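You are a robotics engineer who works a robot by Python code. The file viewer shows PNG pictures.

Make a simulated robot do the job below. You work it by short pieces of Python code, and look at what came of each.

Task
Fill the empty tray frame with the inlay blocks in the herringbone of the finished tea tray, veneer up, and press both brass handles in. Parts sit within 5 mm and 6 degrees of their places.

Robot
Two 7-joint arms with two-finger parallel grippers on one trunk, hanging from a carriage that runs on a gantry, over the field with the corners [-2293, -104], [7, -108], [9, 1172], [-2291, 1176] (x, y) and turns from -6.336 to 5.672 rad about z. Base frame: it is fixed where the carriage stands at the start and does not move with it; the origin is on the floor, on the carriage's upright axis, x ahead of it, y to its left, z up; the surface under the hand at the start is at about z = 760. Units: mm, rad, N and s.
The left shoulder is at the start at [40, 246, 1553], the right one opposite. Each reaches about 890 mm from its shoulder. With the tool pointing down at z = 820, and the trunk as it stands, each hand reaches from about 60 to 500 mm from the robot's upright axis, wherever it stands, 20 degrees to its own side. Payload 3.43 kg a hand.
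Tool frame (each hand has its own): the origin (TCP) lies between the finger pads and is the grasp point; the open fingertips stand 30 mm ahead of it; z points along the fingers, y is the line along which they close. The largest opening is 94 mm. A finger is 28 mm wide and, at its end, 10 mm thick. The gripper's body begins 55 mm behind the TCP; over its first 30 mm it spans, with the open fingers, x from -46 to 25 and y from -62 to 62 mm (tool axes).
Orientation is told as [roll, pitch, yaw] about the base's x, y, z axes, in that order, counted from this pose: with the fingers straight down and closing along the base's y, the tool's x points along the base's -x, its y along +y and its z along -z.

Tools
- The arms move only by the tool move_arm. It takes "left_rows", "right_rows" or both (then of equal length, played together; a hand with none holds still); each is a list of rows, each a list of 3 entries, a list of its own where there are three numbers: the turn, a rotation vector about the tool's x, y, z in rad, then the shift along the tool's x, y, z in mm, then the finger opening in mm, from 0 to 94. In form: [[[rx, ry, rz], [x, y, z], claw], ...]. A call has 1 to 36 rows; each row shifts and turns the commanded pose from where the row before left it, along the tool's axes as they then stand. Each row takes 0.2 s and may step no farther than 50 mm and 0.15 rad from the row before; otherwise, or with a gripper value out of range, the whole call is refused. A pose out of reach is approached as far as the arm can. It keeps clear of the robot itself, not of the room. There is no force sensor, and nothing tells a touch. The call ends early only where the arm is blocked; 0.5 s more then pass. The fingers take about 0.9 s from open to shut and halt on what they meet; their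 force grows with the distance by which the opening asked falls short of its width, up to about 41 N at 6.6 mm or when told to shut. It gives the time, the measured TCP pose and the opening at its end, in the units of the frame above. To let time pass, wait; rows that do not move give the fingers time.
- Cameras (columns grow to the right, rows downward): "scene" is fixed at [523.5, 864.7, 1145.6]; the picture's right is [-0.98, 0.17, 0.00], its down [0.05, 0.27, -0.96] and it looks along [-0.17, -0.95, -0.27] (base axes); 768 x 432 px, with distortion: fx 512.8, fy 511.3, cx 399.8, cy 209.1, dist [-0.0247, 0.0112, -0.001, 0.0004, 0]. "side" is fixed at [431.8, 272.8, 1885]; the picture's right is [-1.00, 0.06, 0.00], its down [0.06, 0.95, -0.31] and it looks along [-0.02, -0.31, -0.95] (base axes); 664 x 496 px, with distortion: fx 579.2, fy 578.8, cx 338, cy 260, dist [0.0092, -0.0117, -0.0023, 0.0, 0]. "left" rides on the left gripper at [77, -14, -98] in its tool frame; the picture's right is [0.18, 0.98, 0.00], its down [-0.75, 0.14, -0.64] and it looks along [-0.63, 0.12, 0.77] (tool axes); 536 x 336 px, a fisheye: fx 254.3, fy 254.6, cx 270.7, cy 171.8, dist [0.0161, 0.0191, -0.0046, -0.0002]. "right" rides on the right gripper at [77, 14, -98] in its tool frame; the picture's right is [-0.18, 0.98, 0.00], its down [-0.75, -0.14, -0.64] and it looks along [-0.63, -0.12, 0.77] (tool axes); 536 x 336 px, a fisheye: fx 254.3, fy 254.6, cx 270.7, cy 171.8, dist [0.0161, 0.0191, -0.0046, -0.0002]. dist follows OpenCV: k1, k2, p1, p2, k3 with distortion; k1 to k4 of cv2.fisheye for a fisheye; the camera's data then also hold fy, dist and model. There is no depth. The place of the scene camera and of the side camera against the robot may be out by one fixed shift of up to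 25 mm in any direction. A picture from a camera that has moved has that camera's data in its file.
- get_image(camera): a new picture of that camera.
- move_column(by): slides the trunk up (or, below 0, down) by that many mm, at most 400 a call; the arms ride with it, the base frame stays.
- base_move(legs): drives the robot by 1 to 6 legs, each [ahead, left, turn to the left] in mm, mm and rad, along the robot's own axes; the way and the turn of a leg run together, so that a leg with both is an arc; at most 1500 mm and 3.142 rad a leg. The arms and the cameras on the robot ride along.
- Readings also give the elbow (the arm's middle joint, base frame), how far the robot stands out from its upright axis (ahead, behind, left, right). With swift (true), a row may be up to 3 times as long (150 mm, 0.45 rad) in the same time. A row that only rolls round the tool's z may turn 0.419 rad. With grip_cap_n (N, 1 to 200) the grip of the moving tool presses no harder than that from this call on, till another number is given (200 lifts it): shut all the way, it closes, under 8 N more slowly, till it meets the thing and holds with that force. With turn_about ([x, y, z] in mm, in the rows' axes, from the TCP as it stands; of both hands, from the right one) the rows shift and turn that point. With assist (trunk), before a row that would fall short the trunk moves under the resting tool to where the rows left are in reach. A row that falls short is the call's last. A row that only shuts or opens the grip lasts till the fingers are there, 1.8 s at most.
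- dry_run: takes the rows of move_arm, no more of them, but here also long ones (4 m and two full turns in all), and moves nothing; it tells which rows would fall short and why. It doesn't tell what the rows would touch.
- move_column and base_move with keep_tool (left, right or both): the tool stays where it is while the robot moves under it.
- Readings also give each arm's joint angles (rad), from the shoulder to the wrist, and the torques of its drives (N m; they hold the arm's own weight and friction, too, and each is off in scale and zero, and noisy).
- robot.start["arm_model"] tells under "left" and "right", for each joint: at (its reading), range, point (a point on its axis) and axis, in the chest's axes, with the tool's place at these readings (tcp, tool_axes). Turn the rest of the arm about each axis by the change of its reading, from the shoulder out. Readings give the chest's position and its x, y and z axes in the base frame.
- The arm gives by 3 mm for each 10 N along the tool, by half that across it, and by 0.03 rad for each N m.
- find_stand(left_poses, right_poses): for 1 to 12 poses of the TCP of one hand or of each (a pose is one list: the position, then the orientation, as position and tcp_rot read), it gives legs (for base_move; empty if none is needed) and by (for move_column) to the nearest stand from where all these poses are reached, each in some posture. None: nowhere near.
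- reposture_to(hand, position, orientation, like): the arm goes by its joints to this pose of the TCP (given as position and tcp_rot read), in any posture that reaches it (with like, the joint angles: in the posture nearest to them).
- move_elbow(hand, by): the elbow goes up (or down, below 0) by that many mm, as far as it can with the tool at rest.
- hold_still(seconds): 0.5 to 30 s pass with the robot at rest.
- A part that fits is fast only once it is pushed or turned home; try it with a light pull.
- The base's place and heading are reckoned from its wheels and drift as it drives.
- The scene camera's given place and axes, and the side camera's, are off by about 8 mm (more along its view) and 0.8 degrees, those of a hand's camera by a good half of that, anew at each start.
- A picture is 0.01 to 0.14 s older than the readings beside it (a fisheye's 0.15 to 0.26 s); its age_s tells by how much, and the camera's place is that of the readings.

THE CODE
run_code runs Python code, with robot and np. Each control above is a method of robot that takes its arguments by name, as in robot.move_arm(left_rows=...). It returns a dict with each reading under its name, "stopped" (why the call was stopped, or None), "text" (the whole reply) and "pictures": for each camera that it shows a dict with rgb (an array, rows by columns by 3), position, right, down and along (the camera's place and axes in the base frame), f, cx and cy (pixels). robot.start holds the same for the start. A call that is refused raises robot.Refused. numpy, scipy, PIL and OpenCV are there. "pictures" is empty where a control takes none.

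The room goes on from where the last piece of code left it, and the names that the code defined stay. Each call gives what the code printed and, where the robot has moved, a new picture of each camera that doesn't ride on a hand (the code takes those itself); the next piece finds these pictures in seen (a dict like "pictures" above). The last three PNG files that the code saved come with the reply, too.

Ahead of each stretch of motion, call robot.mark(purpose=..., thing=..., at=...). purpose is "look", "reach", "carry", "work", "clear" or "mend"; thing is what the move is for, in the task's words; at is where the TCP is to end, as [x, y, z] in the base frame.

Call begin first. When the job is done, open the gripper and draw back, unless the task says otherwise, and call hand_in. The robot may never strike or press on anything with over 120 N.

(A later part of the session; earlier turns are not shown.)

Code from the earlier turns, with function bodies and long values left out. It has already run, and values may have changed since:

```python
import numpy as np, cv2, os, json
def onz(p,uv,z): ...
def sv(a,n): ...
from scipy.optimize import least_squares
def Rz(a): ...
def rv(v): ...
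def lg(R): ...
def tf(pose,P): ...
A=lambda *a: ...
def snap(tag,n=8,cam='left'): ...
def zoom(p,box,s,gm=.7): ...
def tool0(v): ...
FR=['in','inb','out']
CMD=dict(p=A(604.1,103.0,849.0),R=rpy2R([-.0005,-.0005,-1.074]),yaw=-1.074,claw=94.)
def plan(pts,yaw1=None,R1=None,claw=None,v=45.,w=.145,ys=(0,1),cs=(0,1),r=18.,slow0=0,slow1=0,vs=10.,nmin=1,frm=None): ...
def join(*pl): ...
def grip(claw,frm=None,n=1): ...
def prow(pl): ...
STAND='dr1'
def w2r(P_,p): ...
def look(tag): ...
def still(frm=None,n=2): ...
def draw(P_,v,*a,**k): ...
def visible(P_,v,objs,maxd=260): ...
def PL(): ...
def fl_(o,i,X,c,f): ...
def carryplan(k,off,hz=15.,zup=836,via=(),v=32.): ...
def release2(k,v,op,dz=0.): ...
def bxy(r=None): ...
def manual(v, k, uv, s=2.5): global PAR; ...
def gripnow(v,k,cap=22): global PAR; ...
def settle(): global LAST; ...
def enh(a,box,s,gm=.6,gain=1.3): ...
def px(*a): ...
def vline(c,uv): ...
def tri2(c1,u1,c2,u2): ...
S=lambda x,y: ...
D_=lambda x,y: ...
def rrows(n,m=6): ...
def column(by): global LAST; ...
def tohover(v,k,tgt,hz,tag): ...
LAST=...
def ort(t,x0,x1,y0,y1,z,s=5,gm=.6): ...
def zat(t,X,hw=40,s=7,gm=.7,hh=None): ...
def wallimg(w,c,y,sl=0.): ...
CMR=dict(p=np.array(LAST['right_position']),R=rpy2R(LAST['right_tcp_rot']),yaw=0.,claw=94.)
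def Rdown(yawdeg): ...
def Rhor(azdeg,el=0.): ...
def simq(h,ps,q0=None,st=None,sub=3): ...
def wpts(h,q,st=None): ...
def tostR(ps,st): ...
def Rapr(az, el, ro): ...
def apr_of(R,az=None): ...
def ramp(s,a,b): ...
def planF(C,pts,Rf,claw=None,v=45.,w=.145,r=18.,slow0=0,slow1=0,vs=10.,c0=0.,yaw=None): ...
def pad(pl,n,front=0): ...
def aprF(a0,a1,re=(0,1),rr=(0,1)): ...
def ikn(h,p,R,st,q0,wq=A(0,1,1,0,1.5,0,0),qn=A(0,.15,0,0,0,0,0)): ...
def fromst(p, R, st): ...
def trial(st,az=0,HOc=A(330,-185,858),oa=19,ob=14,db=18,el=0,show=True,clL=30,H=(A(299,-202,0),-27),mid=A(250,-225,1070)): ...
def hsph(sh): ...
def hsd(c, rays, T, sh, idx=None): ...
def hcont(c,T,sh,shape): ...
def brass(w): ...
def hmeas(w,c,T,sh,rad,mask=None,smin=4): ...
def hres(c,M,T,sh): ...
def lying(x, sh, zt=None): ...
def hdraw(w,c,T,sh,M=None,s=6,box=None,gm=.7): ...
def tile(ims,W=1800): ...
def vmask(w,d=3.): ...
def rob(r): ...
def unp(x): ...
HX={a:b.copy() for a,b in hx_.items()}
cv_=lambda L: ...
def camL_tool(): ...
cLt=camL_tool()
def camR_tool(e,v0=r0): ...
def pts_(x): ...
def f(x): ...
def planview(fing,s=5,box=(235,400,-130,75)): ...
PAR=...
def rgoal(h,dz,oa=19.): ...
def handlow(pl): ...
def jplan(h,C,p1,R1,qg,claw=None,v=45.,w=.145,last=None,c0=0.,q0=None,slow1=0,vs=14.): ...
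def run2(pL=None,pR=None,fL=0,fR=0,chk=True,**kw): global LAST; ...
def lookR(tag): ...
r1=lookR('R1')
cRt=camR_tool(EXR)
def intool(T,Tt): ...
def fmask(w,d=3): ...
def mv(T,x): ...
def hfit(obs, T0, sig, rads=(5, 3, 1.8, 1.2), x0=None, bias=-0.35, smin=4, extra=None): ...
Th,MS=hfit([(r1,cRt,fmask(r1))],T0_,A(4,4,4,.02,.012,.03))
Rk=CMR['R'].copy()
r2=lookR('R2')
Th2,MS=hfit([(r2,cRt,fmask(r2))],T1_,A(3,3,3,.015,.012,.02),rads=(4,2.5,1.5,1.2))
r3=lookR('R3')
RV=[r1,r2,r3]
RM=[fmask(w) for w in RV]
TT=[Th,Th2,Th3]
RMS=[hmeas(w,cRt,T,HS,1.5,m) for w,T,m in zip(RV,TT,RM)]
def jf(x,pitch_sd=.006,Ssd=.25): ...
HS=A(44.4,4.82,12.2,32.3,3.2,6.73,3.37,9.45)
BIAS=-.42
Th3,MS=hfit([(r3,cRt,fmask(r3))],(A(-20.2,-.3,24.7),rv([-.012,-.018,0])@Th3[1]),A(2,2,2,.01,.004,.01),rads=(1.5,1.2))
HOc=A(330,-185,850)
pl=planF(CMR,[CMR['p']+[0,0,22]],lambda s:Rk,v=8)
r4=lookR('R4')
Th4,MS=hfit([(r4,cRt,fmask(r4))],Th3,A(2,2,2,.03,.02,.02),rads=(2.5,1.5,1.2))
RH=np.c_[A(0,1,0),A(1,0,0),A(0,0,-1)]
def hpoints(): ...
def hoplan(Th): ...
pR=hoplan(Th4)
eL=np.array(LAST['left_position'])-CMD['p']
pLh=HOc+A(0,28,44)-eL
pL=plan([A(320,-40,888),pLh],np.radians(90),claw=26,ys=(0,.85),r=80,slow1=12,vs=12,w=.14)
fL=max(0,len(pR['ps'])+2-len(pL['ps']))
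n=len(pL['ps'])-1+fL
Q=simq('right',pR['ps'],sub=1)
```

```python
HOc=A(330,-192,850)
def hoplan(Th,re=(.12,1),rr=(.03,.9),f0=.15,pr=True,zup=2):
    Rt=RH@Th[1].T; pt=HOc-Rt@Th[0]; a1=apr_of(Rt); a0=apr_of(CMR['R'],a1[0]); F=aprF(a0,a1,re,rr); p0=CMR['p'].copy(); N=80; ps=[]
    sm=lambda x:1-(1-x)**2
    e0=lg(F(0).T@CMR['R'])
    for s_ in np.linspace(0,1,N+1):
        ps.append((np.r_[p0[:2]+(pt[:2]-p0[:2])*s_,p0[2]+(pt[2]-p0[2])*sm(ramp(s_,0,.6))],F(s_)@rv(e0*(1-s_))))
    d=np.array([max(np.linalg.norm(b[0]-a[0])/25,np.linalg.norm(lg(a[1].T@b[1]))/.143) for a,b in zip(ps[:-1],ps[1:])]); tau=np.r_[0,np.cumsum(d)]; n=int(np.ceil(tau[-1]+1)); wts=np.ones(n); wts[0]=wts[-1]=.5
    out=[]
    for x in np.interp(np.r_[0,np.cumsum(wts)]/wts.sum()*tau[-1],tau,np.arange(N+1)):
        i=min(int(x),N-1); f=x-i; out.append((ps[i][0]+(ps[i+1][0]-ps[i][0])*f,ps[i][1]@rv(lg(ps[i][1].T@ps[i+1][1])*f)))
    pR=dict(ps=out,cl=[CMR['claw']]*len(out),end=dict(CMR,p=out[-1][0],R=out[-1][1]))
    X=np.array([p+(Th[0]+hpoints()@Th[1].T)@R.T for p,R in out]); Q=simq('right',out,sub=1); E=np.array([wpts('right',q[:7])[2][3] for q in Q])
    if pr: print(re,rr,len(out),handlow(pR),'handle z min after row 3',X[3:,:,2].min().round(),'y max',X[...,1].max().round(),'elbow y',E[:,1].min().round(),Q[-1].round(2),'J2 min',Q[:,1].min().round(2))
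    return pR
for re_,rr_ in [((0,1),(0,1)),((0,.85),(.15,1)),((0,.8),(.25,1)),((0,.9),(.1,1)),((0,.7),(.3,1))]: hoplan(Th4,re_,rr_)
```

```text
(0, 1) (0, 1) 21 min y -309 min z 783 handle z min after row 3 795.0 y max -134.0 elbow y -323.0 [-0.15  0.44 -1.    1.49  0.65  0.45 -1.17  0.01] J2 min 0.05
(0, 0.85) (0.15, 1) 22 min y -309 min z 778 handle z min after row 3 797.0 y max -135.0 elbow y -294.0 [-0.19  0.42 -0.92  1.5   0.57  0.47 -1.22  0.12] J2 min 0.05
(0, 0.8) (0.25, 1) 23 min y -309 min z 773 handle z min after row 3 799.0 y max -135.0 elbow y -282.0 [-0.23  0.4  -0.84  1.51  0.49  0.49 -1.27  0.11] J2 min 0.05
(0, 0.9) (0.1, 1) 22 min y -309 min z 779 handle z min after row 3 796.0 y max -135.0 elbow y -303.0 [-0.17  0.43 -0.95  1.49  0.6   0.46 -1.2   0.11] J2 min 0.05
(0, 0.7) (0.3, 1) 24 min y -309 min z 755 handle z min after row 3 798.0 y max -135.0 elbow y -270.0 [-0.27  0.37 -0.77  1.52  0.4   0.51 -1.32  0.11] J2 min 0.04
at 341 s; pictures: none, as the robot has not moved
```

```python
pR=hoplan(Th4,(0,.9),(.1,1))
pLh=HOc+A(0,30,45)-eL
pL=plan([A(320,-45,890),pLh],np.radians(90),claw=26,ys=(0,.85),r=80,slow1=12,vs=12,w=.14); pL=join(pL,still(pL['end'],2))
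robot.mark(purpose='carry',thing='brass handle',at=[float(x) for x in pR['end']['p']])
run2(pL,pR,fL=len(pR['ps'])+4-len(pL['ps']))
l1=look('G1'); r5=lookR('R5')
Th5,MS=hfit([(r5,cRt,fmask(r5))],Th4,A(2,2,2,.03,.02,.02),rads=(2.5,1.5,1.2)); print(Th5[0].round(2),Th5[1].round(3))
def comp(Ta,Tb): return Ta[0]+Ta[1]@Tb[0],Ta[1]@Tb[1]
Tw=comp(r5['T0'],Th5); TL=intool(Tw,tool0(l1)); print(Tw[0].round(1),Tw[1].round(3),TL[0].round(1))
sv(np.vstack([hdraw(r5,cRt,Th5,HS,MS[0],s=3,box=(0,0,536,260)),hdraw(l1,cLt,TL,HS,s=3,box=(0,0,536,260))]),'a.png')
```

```text
(0, 0.9) (0.1, 1) 22 min y -309 min z 779 handle z min after row 3 796.0 y max -135.0 elbow y -303.0 [-0.17  0.43 -0.95  1.49  0.6   0.46 -1.2   0.11] J2 min 0.05
left rows 25 t 346.4 cmd [ 327.5 -162.5  896.4] err [ 3.9  1.5 -2.8] [0.002 0.003 0.004] w 25.6 q [0.155, 0.007, -0.812, 1.726, 0.431, -1.857, 2.459] tq [9.19, -7.66, 2.08, 9.12, -0.14, 0.04, -0.02] chest z 1350.8
right rows 25 t 346.4 cmd [ 305.3 -212.1  848.2] err [-0.5 -0.1  0.1] [ 0.003 -0.003  0.002] w 8.9 q [-0.168, 0.428, -0.956, 1.484, 0.599, 0.469, -1.197] tq [2.78, 0.79, 1.74, 7.66, 1.03, 1.41, -0.29] chest z 1350.8
fit [-0.503  0.012  1.16   0.034  0.005  0.   ] sd [0.134 0.065 0.326 0.008 0.004 0.002] [(287, 0.21)]
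[-20.74  -0.35  25.84] [[-1.    -0.    -0.005]
 [-0.005  0.027  1.   ]
 [ 0.     1.    -0.027]]
[ 330.9 -191.8  849.9] [[ 0.004  0.999  0.037]
 [ 1.    -0.004  0.001]
 [ 0.001  0.037 -0.999]] [30.2  0.7 44.1]
at 346 s; pictures: scene, side, a.png
```

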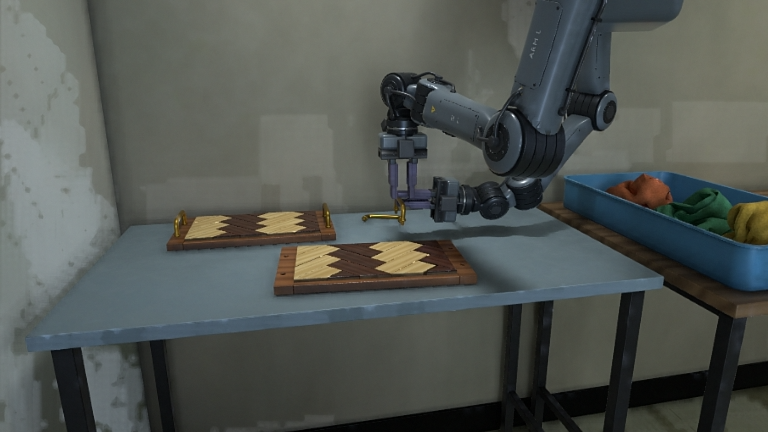

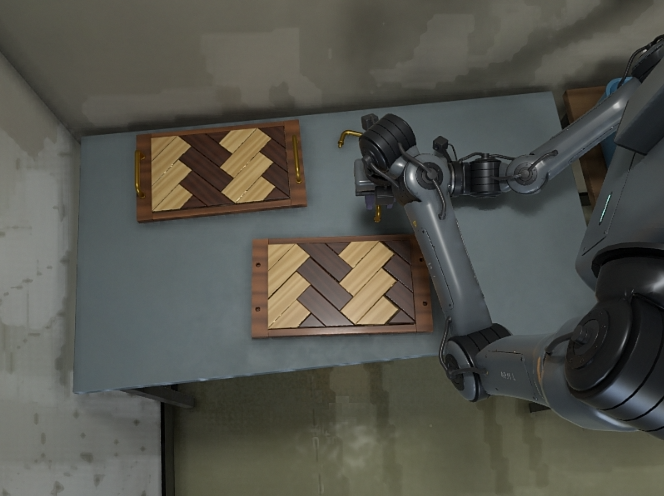

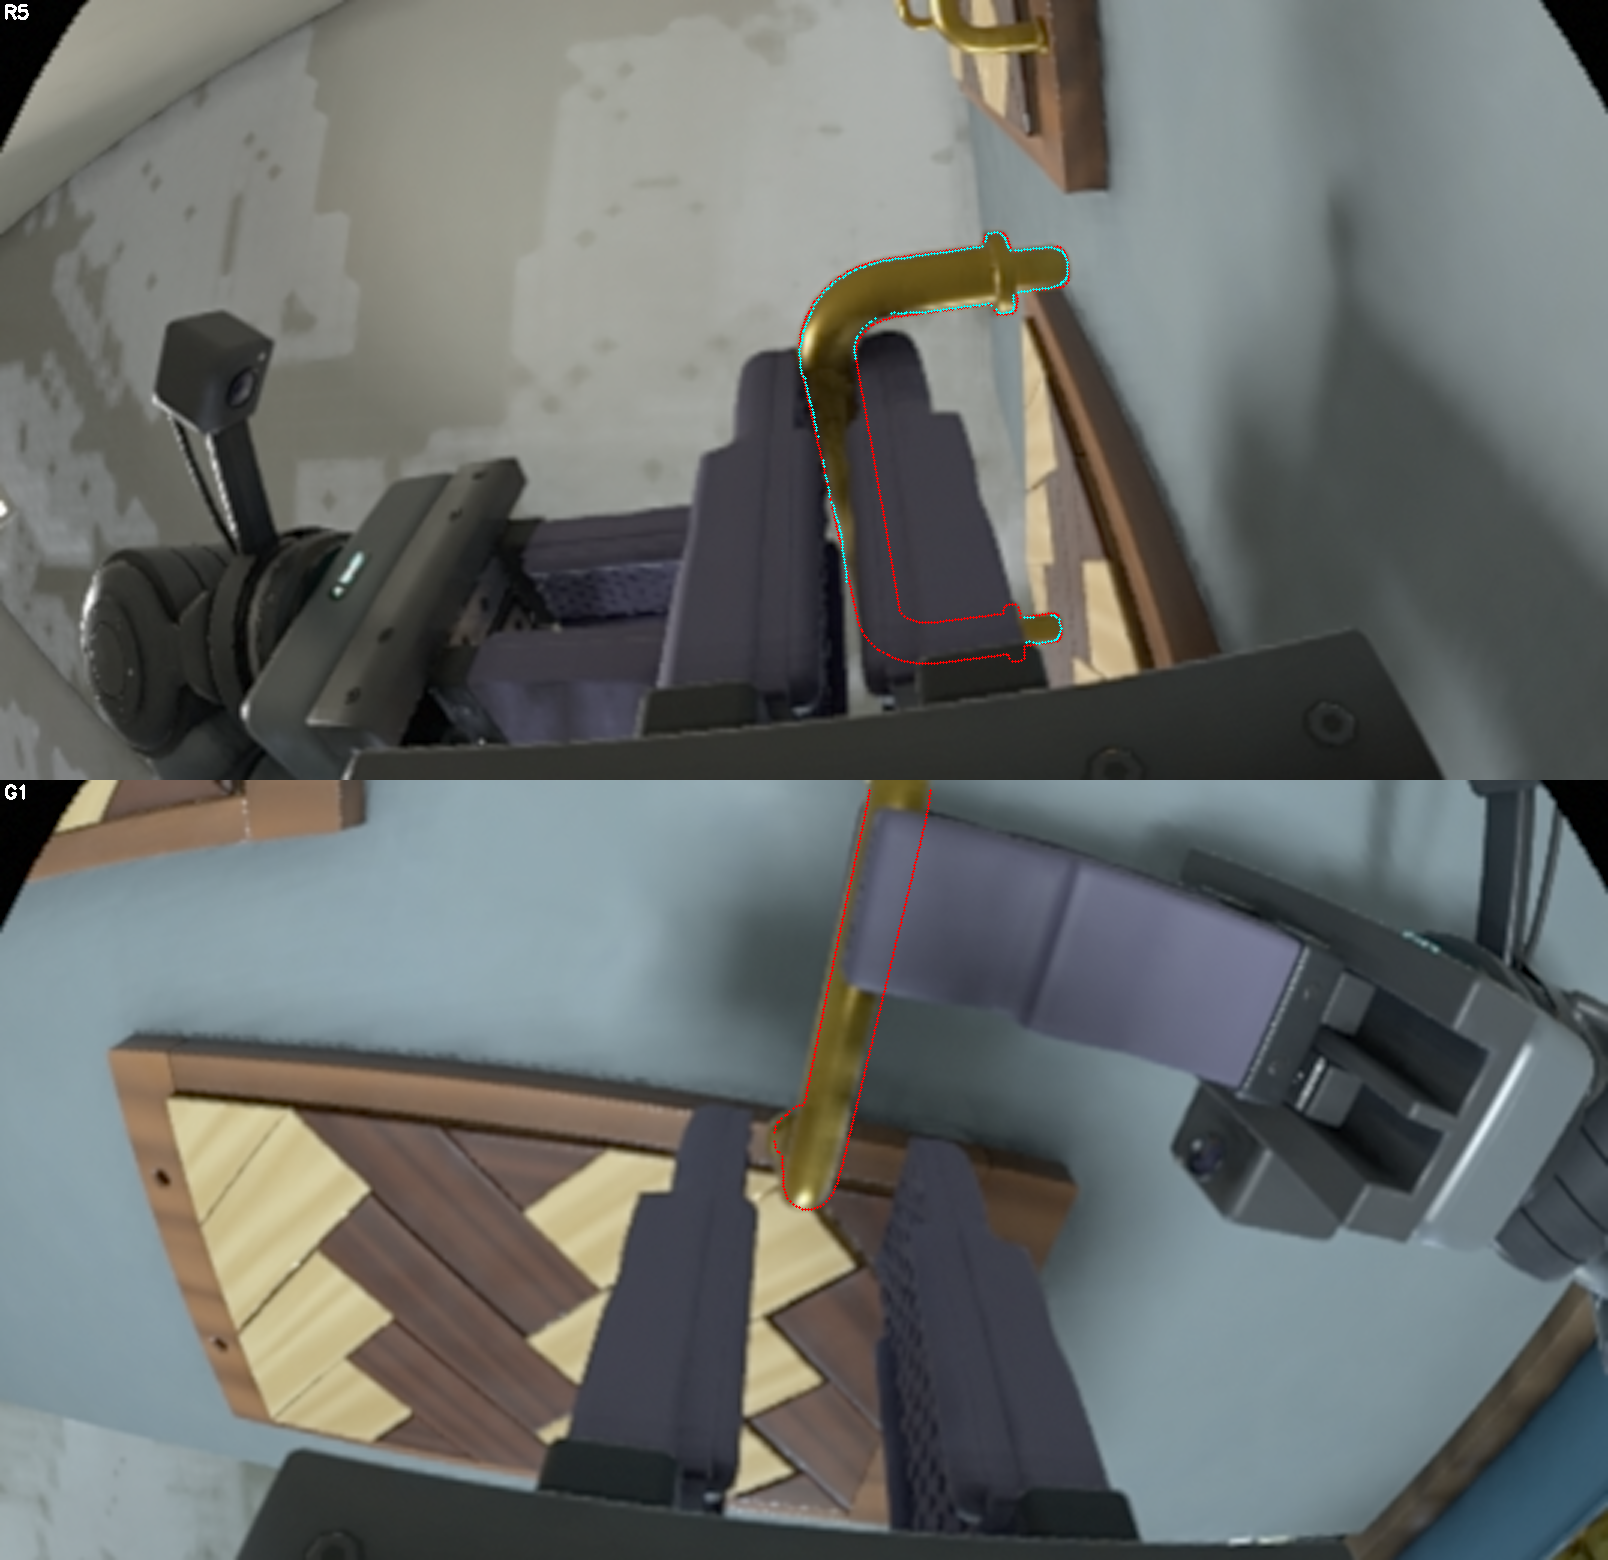

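```python
m=fmask(l1); m[100:]=False; m[108:126,250:262]=True
TL1,MS1=hfit([(l1,cLt,m)],TL,A(1.,2,1.5,.015,.006,.01),rads=(3,2,1.5,1.2)); print(TL1[0].round(2),TL1[1].round(3))
print('right finger edge in the left tool frame',onz(cLt,cv_([(850,208),(1000,228),(1027,245),(880,30),(1075,72)]),TL1[0][2]-14.5).round(1))
sv(tile([hdraw(l1,cLt,TL1,HS,MS1[0],s=6,box=(230,0,360,160)),hdraw(r5,cRt,Th4,HS,s=7,box=(240,65,370,230))]),'a.png')
```

```text
fit [-0.259 -1.036 -1.725  0.01  -0.001  0.01 ] sd [0.544 0.088 0.839 0.006 0.006 0.002] [(145, 0.08)]
[29.97 -0.36 42.34] [[-1.     0.018  0.002]
 [-0.018 -0.999 -0.049]
 [ 0.001 -0.049  0.999]]
right finger edge in the left tool frame [[37.6 -2.1 27.8]
 [39.3 21.6 27.8]
 [37.6 26.7 27.8]
 [65.1 -3.3 27.8]
 [66.2 25.9 27.8]]
at 346 s; pictures: a.png
```

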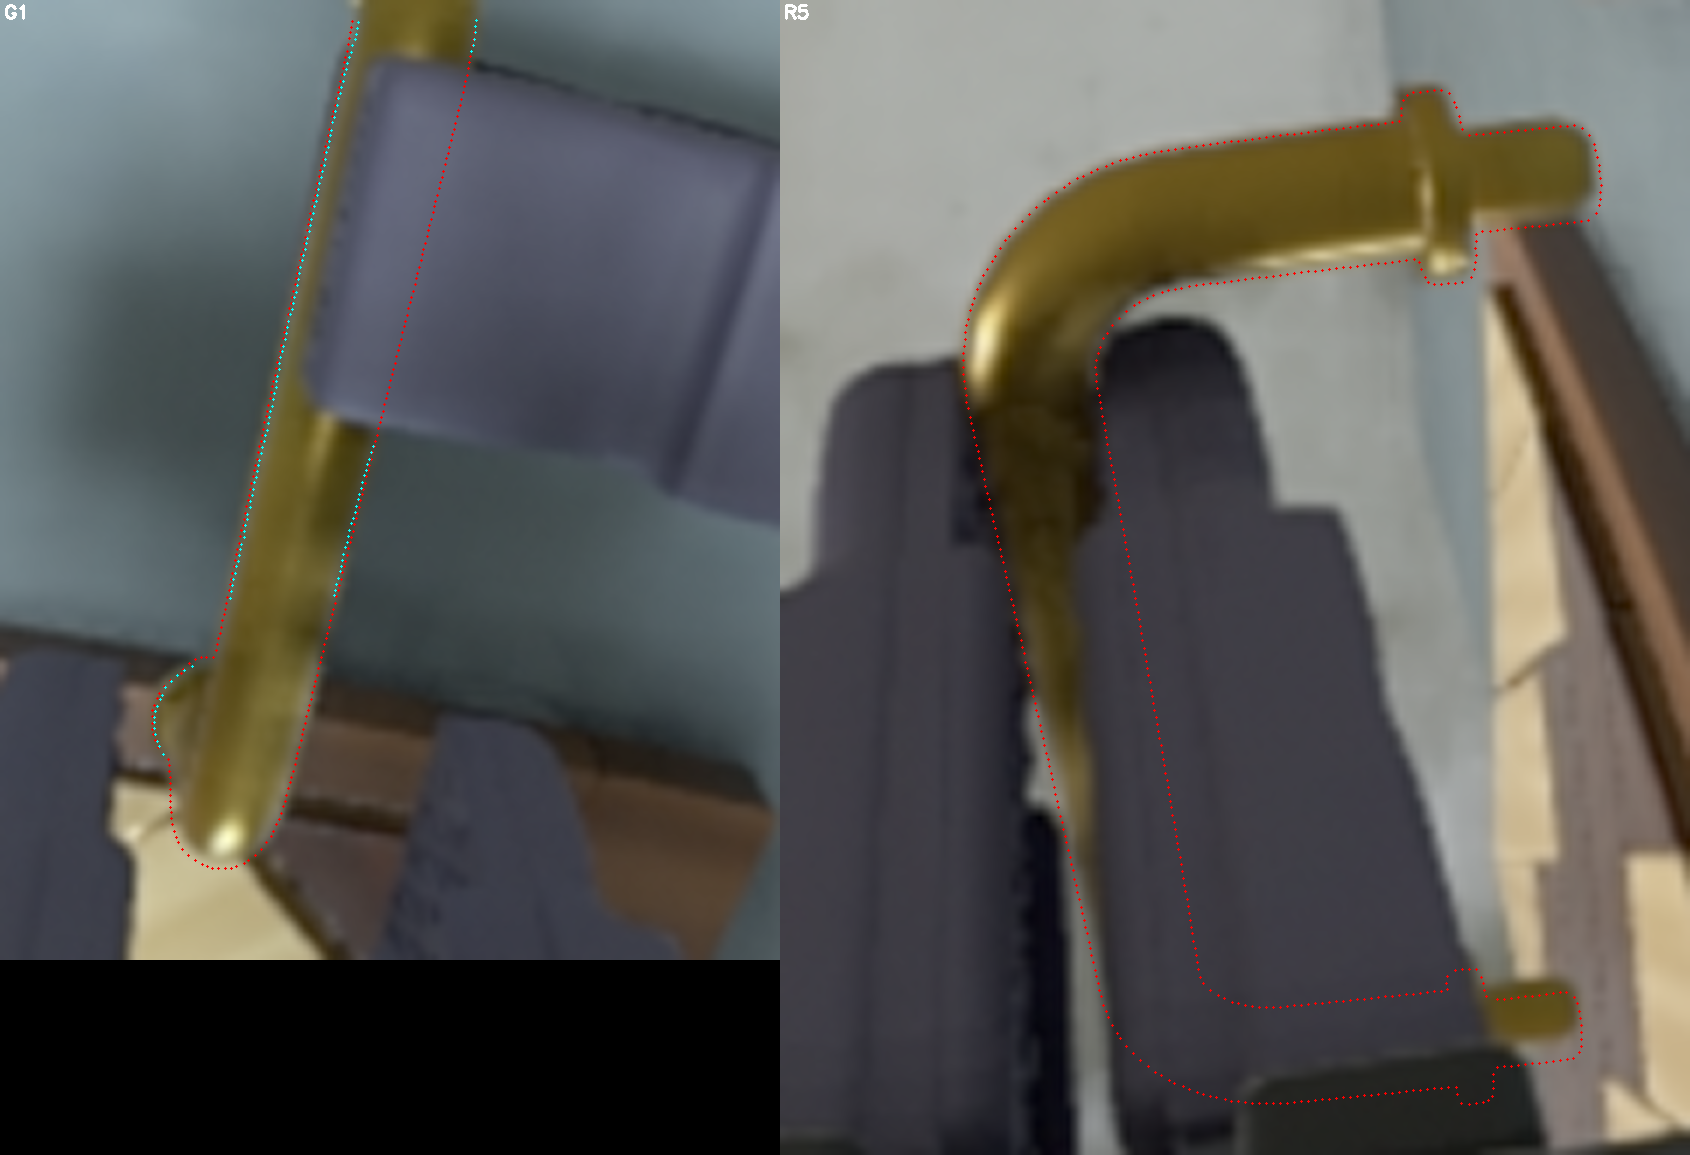

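```python
def inv(T): return -T[1].T@T[0],T[1].T
TDES=(A(13.5,0,16),np.diag([-1.,-1,1]))
def avgT(Ta,Tb,f=.5): return Ta[0]*(1-f)+Tb[0]*f,Ta[1]@rv(lg(Ta[1].T@Tb[1])*f)
TLa=avgT(TL,TL1,.65); Tn=comp(comp((CMD['p'],CMD['R']),TLa),inv(TDES)); print((Tn[0]-CMD['p']).round(1),lg(CMD['R'].T@Tn[1]).round(3))
def slerp(Ra,Rb,a=0,b=1): 
    d=lg(Ra.T@Rb); return lambda s:Ra@rv(d*ramp(s,a,b))
robot.mark(purpose='reach',thing='brass handle',at=[float(x) for x in Tn[0]+eL])
pl=planF(CMD,[Tn[0]+[0,3,13],Tn[0]],slerp(CMD['R'],Tn[1],0,.6),v=9,r=8,claw=20)
run2(join(pl,still(pl['end'],2)))
l2=look('G2'); m=fmask(l2); m[125:]=False
TL2,MS1=hfit([(l2,cLt,m)],TDES,A(1.5,2,1.5,.015,.006,.01),rads=(3,2,1.5,1.2)); print(TL2[0].round(2),TL2[1].round(3))
r6=lookR('R6'); Th6,MS=hfit([(r6,cRt,fmask(r6))],Th5,A(2,2,2,.03,.02,.02),rads=(2,1.5,1.2)); print(Th6[0].round(2),Th6[1].round(3)); TLr=intool(comp(r6['T0'],Th6),tool0(l2)); print(TLr[0].round(2),TLr[1].round(3))
sv(tile([hdraw(l2,cLt,TL2,HS,MS1[0],s=5,box=(210,0,390,200)),hdraw(r6,cRt,Th6,HS,s=5,box=(190,50,370,250))]),'a.png')
```

```text
[ -0.5 -16.5 -27. ] [0.046 0.002 0.014]
left rows 7 t 348.3 cmd [ 327.  -179.   869.4] err [ 3.7  0.3 -2.6] [0.005 0.001 0.001] w 20.2 q [0.173, -0.012, -0.857, 1.623, 0.431, -1.758, 2.48] tq [9.32, -7.77, 1.53, 9.26, -0.02, 0.09, 0.12] chest z 1350.8
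fit [-0.62  -0.817 -0.62  -0.013  0.001  0.003] sd [0.184 0.098 0.797 0.004 0.006 0.003] [(171, 0.16)]
[12.88 -0.82 15.38] [[-1.     0.003  0.001]
 [-0.003 -1.     0.013]
 [ 0.001  0.013  1.   ]]
fit [-0.01   0.01  -0.18   0.004 -0.001 -0.002] sd [0.151 0.081 0.369 0.009 0.004 0.003] [(244, 0.19)]
[-20.75  -0.34  25.66] [[-1.    -0.001 -0.004]
 [-0.004  0.023  1.   ]
 [-0.001  1.    -0.023]]
[12.57  0.27 17.3 ] [[-1.    -0.011  0.004]
 [ 0.011 -1.     0.005]
 [ 0.004  0.005  1.   ]]
at 348 s; pictures: scene, side, a.png
```

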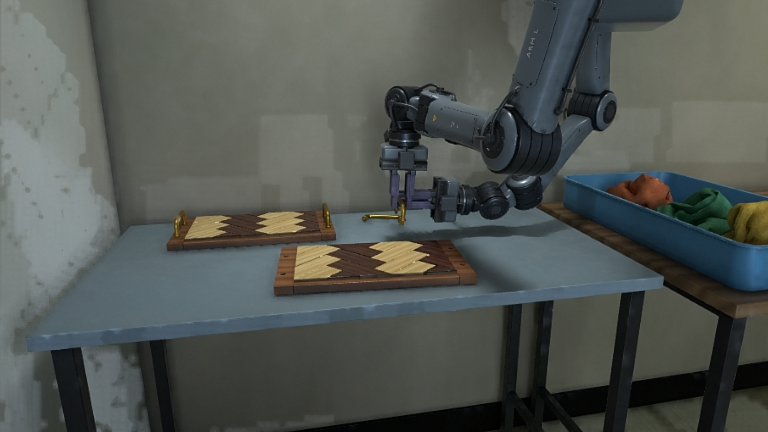

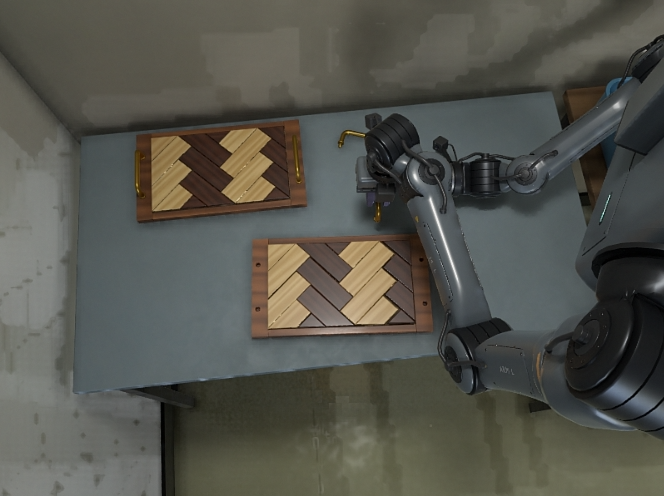

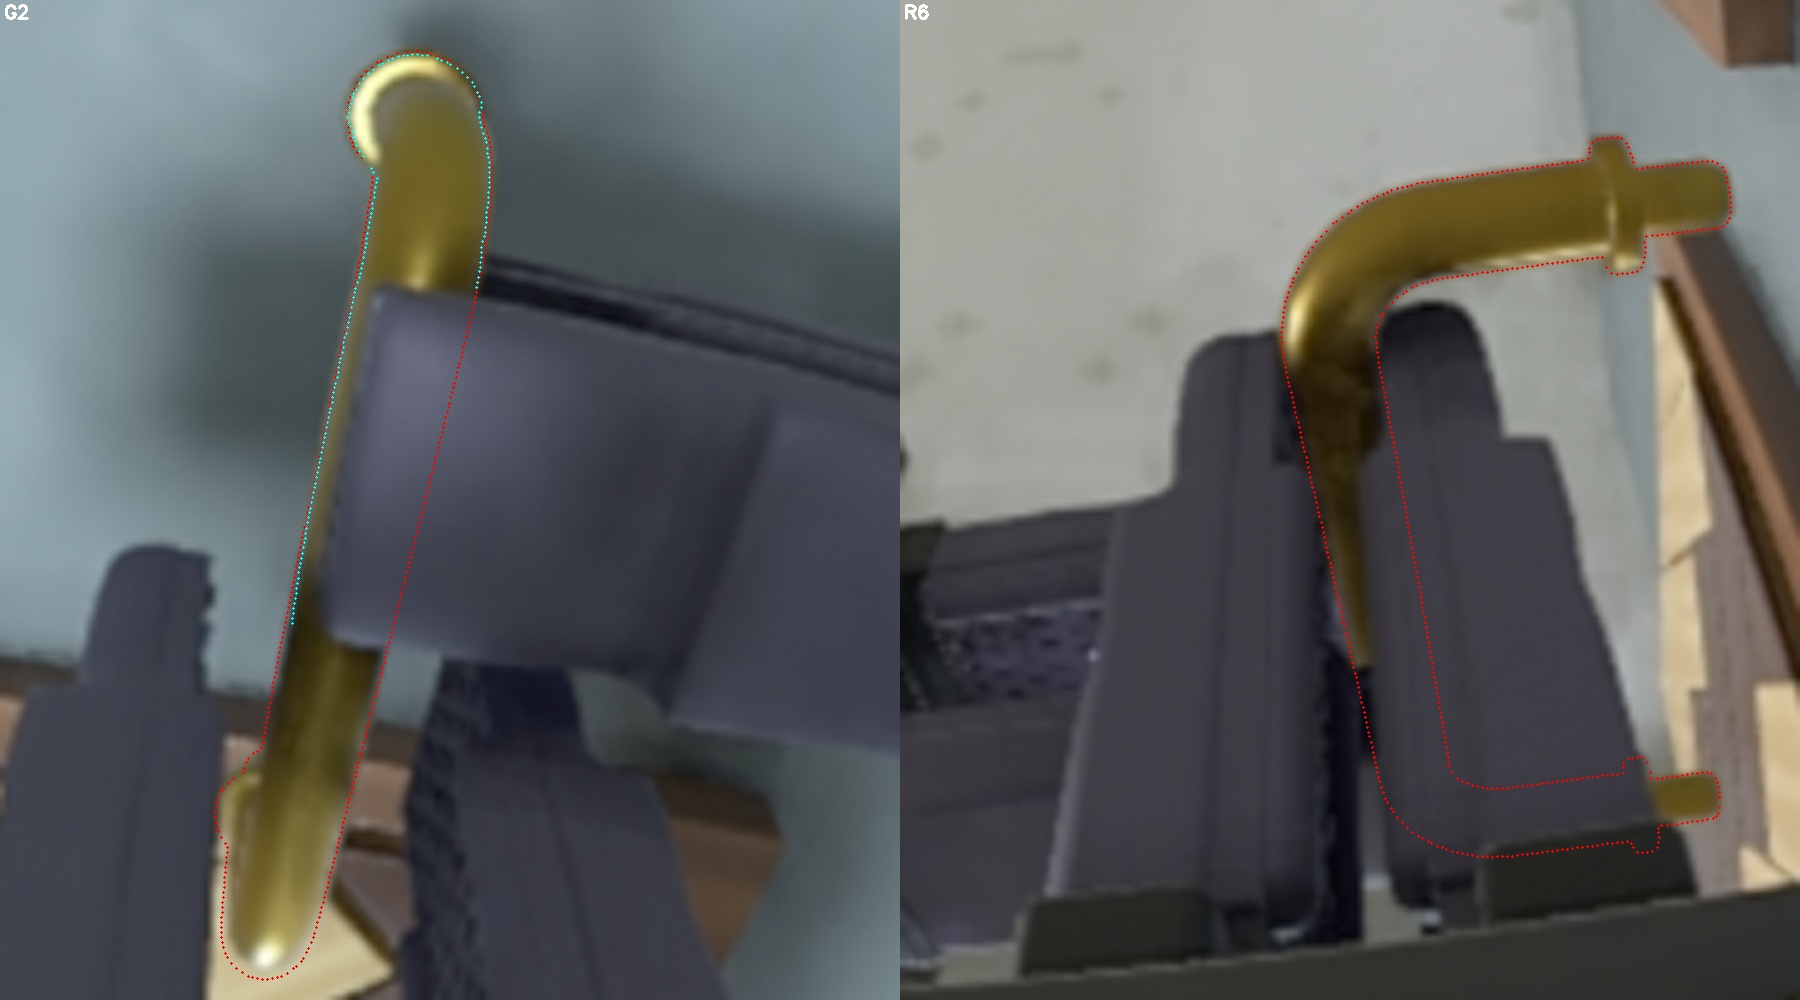

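```python
run2(grip(0),chk=False,grip_cap_n=200)
print(LAST['left_gripper_width'])
assert 5<LAST['left_gripper_width']<10.5
robot.mark(purpose='clear',thing='brass handle',at=[float(x) for x in CMR['p']])
run2(pR=grip(24,CMR),chk=False)
l3=look('G3'); r7=lookR('R7')
m=fmask(l3); m[125:]=False
TL3,MS1=hfit([(l3,cLt,m)],(A(12.8,0,16.3),TDES[1]),A(1.5,.5,1.,.015,.006,.005),rads=(3,2,1.5,1.2)); print(TL3[0].round(2),TL3[1].round(3))
Th7,MS=hfit([(r7,cRt,fmask(r7))],Th6,A(2,2,2,.03,.02,.02),rads=(3,2,1.5,1.2)); TLr=intool(comp(r7['T0'],Th7),tool0(l3)); print(TLr[0].round(2),TLr[1].round(3))
sv(tile([hdraw(l3,cLt,TL3,HS,MS1[0],s=5,box=(210,0,390,200)),hdraw(r7,cRt,Th7,HS,MS[0],s=5,box=(190,50,370,250))]),'a.png')
```

```text
left rows 1 t 349.5 cmd [ 327.  -179.   869.4] err [ 3.8  0.3 -2.6] [0.005 0.001 0.001] w 8.4 q [0.173, -0.012, -0.857, 1.623, 0.431, -1.756, 2.48] tq [9.65, -7.97, 0.56, 9.15, -0.05, -0.08, 0.12] chest z 1350.8
8.4
right rows 1 t 350.3 cmd [ 305.3 -212.1  848.2] err [-0.6 -0.3  0.2] [ 0.003 -0.003  0.002] w 23.8 q [-0.168, 0.428, -0.956, 1.484, 0.599, 0.469, -1.197] tq [3.05, 0.7, 1.2, 6.69, 0.85, 1.3, -0.34] chest z 1350.8
fit [ 0.093 -0.465 -0.409 -0.009  0.002  0.002] sd [0.177 0.092 0.64  0.004 0.006 0.003] [(164, 0.09)]
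[12.89 -0.46 15.89] [[-1.     0.002  0.002]
 [-0.002 -1.     0.009]
 [ 0.002  0.009  1.   ]]
fit [-0.388  0.415  0.233 -0.008 -0.013 -0.   ] sd [0.146 0.099 0.314 0.01  0.004 0.004] [(297, 0.26)]
[12.24  0.07 17.31] [[-1.    -0.024  0.005]
 [ 0.024 -1.     0.012]
 [ 0.004  0.013  1.   ]]
at 350 s; pictures: scene, side, a.png
```

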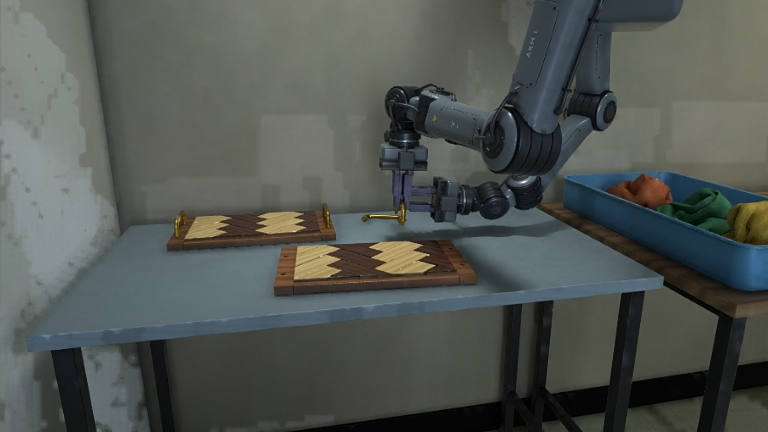

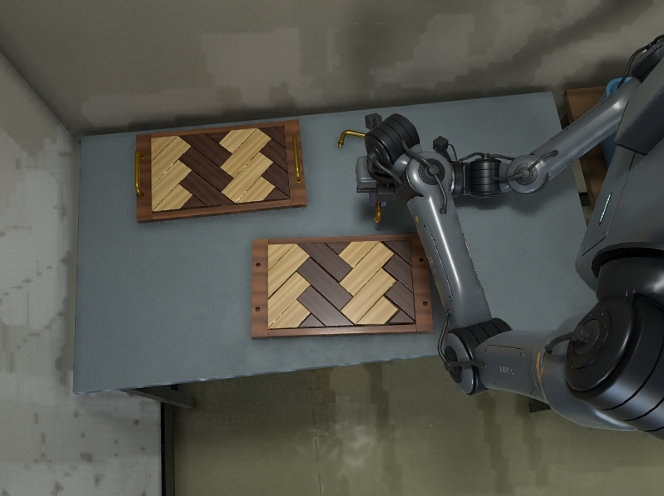

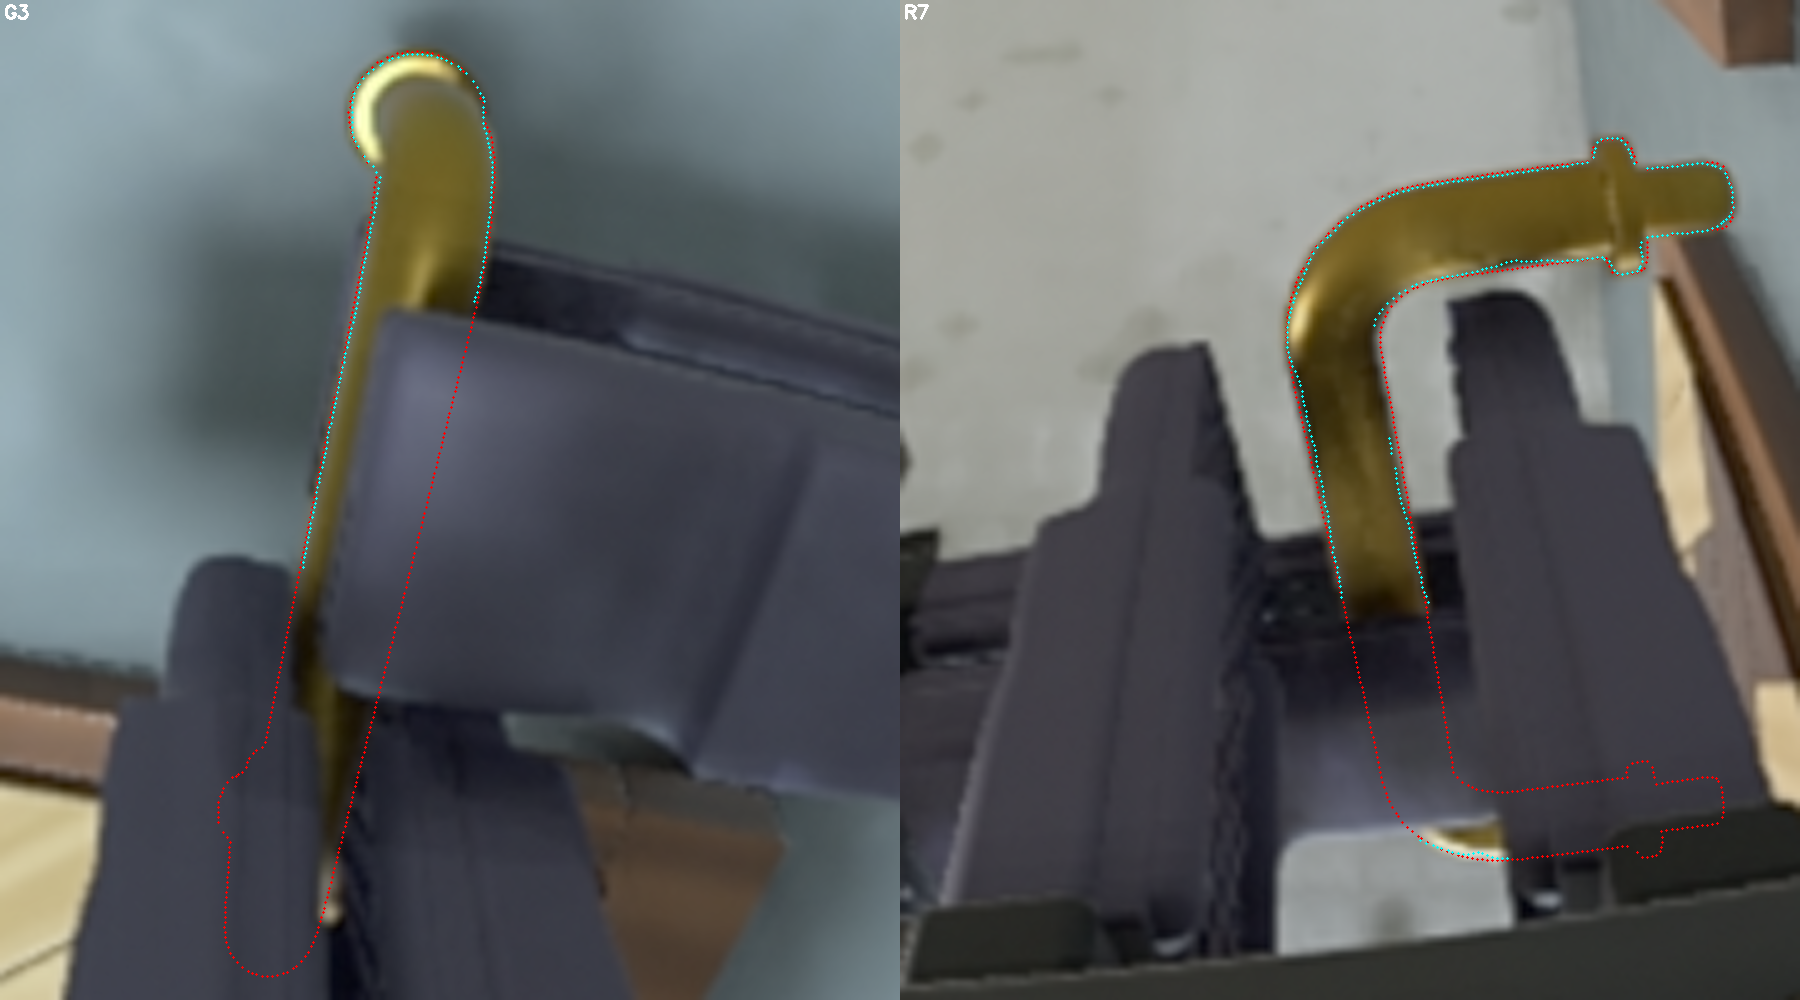

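```python
HELD=(A(12.9,-.42,16.3),TL3[1])
def seatT(sa,gap=None):
    # the handle's pose when home (gap None), or with its pins' tips gap over the rim
    tr=PAR['tray']; z=PAR['zt'][0]+PAR['H'][0]+HS[3]+(0 if gap is None else HS[7]+gap)
    return np.r_[tf(tr,A(sa*PAR['hx'][0],0)[None])[0],z],Rz(tr[2])@RH
Tg=comp(seatT(1,9),inv(HELD)); eL=np.array(LAST['left_position'])-CMD['p']; pg=w2r(PAR,Tg[0])-eL; Rg=Rz(-PAR[STAND][2])@Tg[1]; print(pg.round(1),eL.round(1))
pL=planF(CMD,[CMD['p']+[45,0,0],np.r_[pg[:2],CMD['p'][2]-2],pg],slerp(CMD['R'],Rg,.15,.8),v=30,r=[35,18],slow0=5,slow1=5,vs=9); pL=join(pL,still(pL['end'],3))
pgR,ygR=rgoal('H2',24,20.); pgR=pgR+[.3,0,-.5]
pR=jplan('right',CMR,pgR,Rdown(ygR),[0,0,0,1.6,0,-1.5,0],claw=28,last=A(0,0,22),slow1=5)
print(len(pL['ps']),len(pR['ps']),handlow(pR),pR['q1'].round(2)); print(np.array([p for p,R in pR['ps']])[::3].round())
Q=simq('right',pR['ps'],sub=1)
for q in Q[::3].tolist()+[Q[-1]]: W_=wpts('right',np.array(q[:7]))[2]; print(np.round(q,2),W_[3].round(),W_[4].round(),W_[5].round())
print(simq('left',pL['ps'],sub=1)[-1].round(2))
n=max(len(pL['ps'])-1,len(pR['ps'])+3); print(n,robot.dry_run(left_rows=prow(pad(pL,n)),right_rows=prow(pad(pR,n,4)))['text'])
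```

```text
[569.7 -22.6 847.8] [ 3.6  0.4 -3. ]
18 20 min y -426 min z 758 [ 0.08 -0.01 -0.14  1.61 -0.01 -1.69 -0.03]
[[ 305. -212.  848.]
 [ 351. -254.  831.]
 [ 383. -298.  814.]
 [ 391. -329.  805.]
 [ 380. -348.  805.]
 [ 353. -354.  817.]
 [ 322. -353.  822.]]
[-0.17  0.42 -0.93  1.5   0.59  0.4  -1.16  0.01] [-158. -296. 1033.] [  53. -200.  868.] [ 126. -214.  841.]
[-0.12  0.34 -0.79  1.52  0.48  0.01 -0.96  0.01] [-133. -285. 1024.] [ 110. -218.  891.] [ 184. -233.  871.]
[-0.08  0.27 -0.65  1.54  0.37 -0.36 -0.75  0.02] [-108. -274. 1018.] [ 157. -239.  918.] [ 232. -257.  905.]
[-0.04  0.17 -0.49  1.56  0.26 -0.74 -0.57  0.03] [ -82. -257. 1014.] [ 195. -262.  948.] [ 270. -283.  941.]
[-0.    0.06 -0.32  1.58  0.22 -1.11 -0.45  0.02] [ -53. -233. 1012.] [ 226. -282.  977.] [ 298. -311.  978.]
[ 0.06  0.01 -0.25  1.59  0.31 -1.5  -0.36  0.01] [ -26. -231. 1015.] [ 251. -299. 1006.] [ 317. -340. 1012.]
[ 0.09  0.   -0.23  1.54  0.36 -1.63 -0.31  0.14] [ -16. -234. 1016.] [ 259. -308. 1001.] [ 322. -353. 1005.]
[ 0.09  0.   -0.23  1.54  0.36 -1.63 -0.31  0.14] [ -16. -234. 1016.] [ 259. -308. 1001.] [ 322. -353. 1005.]
[ 0.26  0.   -0.11  1.41  0.24 -1.67  1.91  0.06]
23 every row is in reach
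at 350 s; pictures: scene, side
```

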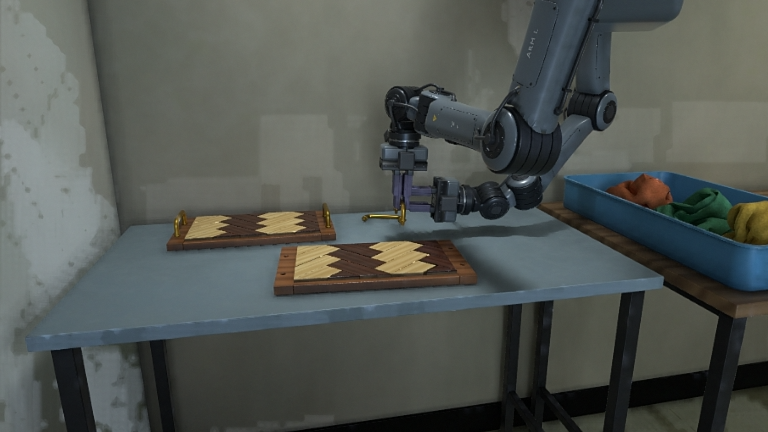

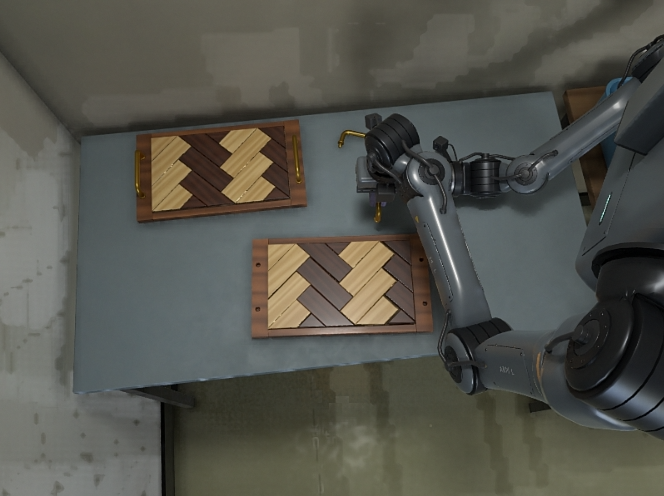

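```python
a0=apr_of(CMR['R']); a1=apr_of(Rdown(ygR),-12)
pR=planF(CMR,[A(308,-250,862),np.r_[pgR[:2],856],pgR],aprF(a0,a1,(.04,.86),(0,.8)),claw=28,r=[40,30],slow1=6,vs=10,w=.143)
Q=simq('right',pR['ps'],sub=1); print(len(pR['ps']),handlow(pR))
for q in Q[::3].tolist()+[Q[-1]]: W_=wpts('right',np.array(q[:7]))[2]; print(np.round(q,2),W_[3].round(),W_[4].round(),W_[5].round())
n=max(len(pL['ps'])-1,len(pR['ps'])+2); print(n,robot.dry_run(left_rows=prow(pad(pL,n)),right_rows=prow(pad(pR,n,3)))['text'])
print(np.array([p for p,R in pL['ps']])[:8].round()); print(np.array([p for p,R in pR['ps']])[:8].round())
```

```text
22 min y -426 min z 783
[-0.18  0.44 -0.93  1.5   0.59  0.46 -1.13  0.23] [-164. -300. 1035.] [  44. -203.  867.] [ 116. -216.  839.]
[-0.23  0.53 -0.84  1.74  0.45  0.06 -0.89  0.02] [-188. -323. 1050.] [  46. -230.  918.] [ 122. -234.  897.]
[-0.23  0.57 -0.73  1.89  0.29 -0.34 -0.58  0.05] [-191. -334. 1056.] [  65. -256.  961.] [ 143. -253.  949.]
[-0.19  0.54 -0.6   1.96  0.03 -0.72 -0.19  0.14] [-176. -337. 1052.] [  99. -288.  996.] [ 176. -274.  990.]
[-0.13  0.36 -0.34  1.92 -0.46 -1.06  0.25  0.24] [-137. -301. 1029.] [ 146. -327. 1024.] [ 219. -299. 1021.]
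[-0.04  0.01 -0.02  1.78 -0.78 -1.44  0.43  0.06] [ -59. -223. 1011.] [ 194. -352. 1030.] [ 268. -327. 1039.]
[ 0.12 -0.07  0.05  1.55 -0.7  -1.69  0.48  0.03] [  -1. -223. 1019.] [ 246. -366. 1014.] [ 322. -353. 1023.]
[ 0.12 -0.04  0.01  1.5  -0.69 -1.63  0.5   0.13] [  -5. -233. 1018.] [ 245. -368. 1001.] [ 322. -353. 1005.]
24 every row is in reach
[[ 327. -179.  869.]
 [ 331. -179.  869.]
 [ 345. -179.  869.]
 [ 372. -174.  869.]
 [ 396. -160.  869.]
 [ 418. -143.  869.]
 [ 440. -125.  869.]
 [ 462. -108.  868.]]
[[ 305. -212.  848.]
 [ 306. -218.  850.]
 [ 306. -226.  853.]
 [ 307. -233.  856.]
 [ 308. -241.  858.]
 [ 308. -249.  859.]
 [ 309. -257.  860.]
 [ 310. -265.  860.]]
at 350 s; pictures: scene, side
```

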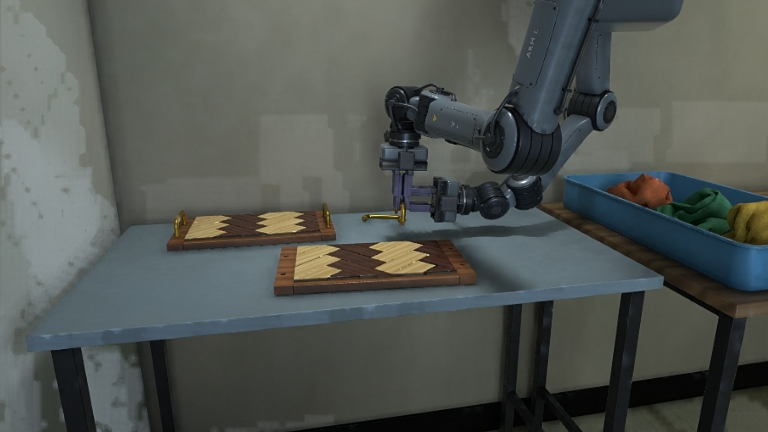

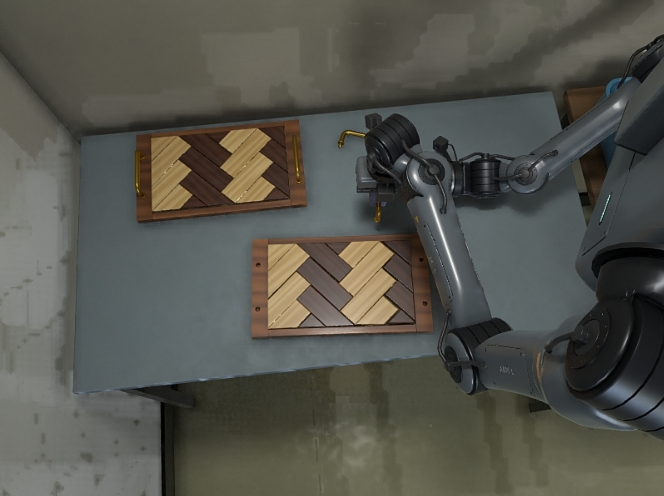

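```python
pR=jplan('right',CMR,pgR,Rdown(ygR),[0,0,0,1.6,0,-1.5,0],claw=28,last=A(0,0,22),slow1=5)
N=len(pR['ps'])-1; pR['ps']=[(p+A(-42,4,50)*np.sin(np.pi*i/N)**1.3,R) if 0<i<N else (p,R) for i,(p,R) in enumerate(pR['ps'])]
Q=simq('right',pR['ps'],sub=1); print(len(pR['ps']),handlow(pR)); print(np.array([p for p,R in pR['ps']])[::2].round())
E=np.array([wpts('right',q[:7])[2][3:6] for q in Q]); print('min y elbow, J5, wrist',E[...,1].min(0).round(),Q[-1].round(2))
assert E[:,0,1].min()>-325 and E[:,1,1].min()>-350 and float(handlow(pR).split()[-1])>778
robot.mark(purpose='carry',thing='brass handle',at=[float(x) for x in Tg[0]])
run2(pL,join(pR,still(pR['end'],1)),fR=3)
l4=look('G4'); r8=lookR('R8')
sv(draw(PAR,l4,FR+visible(PAR,l4,PL()),None,s=3,box=(0,0,536,300),gm=.6),'a.png')
```

```text
20 min y -426 min z 783
[[ 305. -212.  848.]
 [ 325. -237.  849.]
 [ 342. -268.  851.]
 [ 349. -294.  854.]
 [ 350. -316.  855.]
 [ 348. -333.  853.]
 [ 343. -344.  849.]
 [ 335. -351.  845.]
 [ 325. -353.  843.]
 [ 318. -353.  827.]]
min y elbow, J5, wrist [-299. -309. -353.] [ 0.09 -0.   -0.22  1.54  0.34 -1.63 -0.3   0.  ]
left rows 23 t 355.3 cmd [569.7 -22.6 847.8] err [ 2.9  0.1 -3.6] [ 0.002 -0.001  0.006] w 8.4 q [0.267, 0.003, -0.112, 1.395, 0.286, -1.658, 1.873] tq [14.75, -0.44, 0.28, 10.13, -0.1, 0.04, 0.08] chest z 1350.8
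right rows 23 t 355.3 cmd [ 322.1 -353.2  815.3] err [-3.3 -0.4 -0.3] [-0.002 -0.002  0.001] w 27.3 q [0.087, -0.002, -0.223, 1.538, 0.333, -1.623, -0.297] tq [10.95, -1.23, -0.39, 8.43, 0.06, 0.3, -0.34] chest z 1350.8
at 355 s; pictures: scene, side, a.png
```

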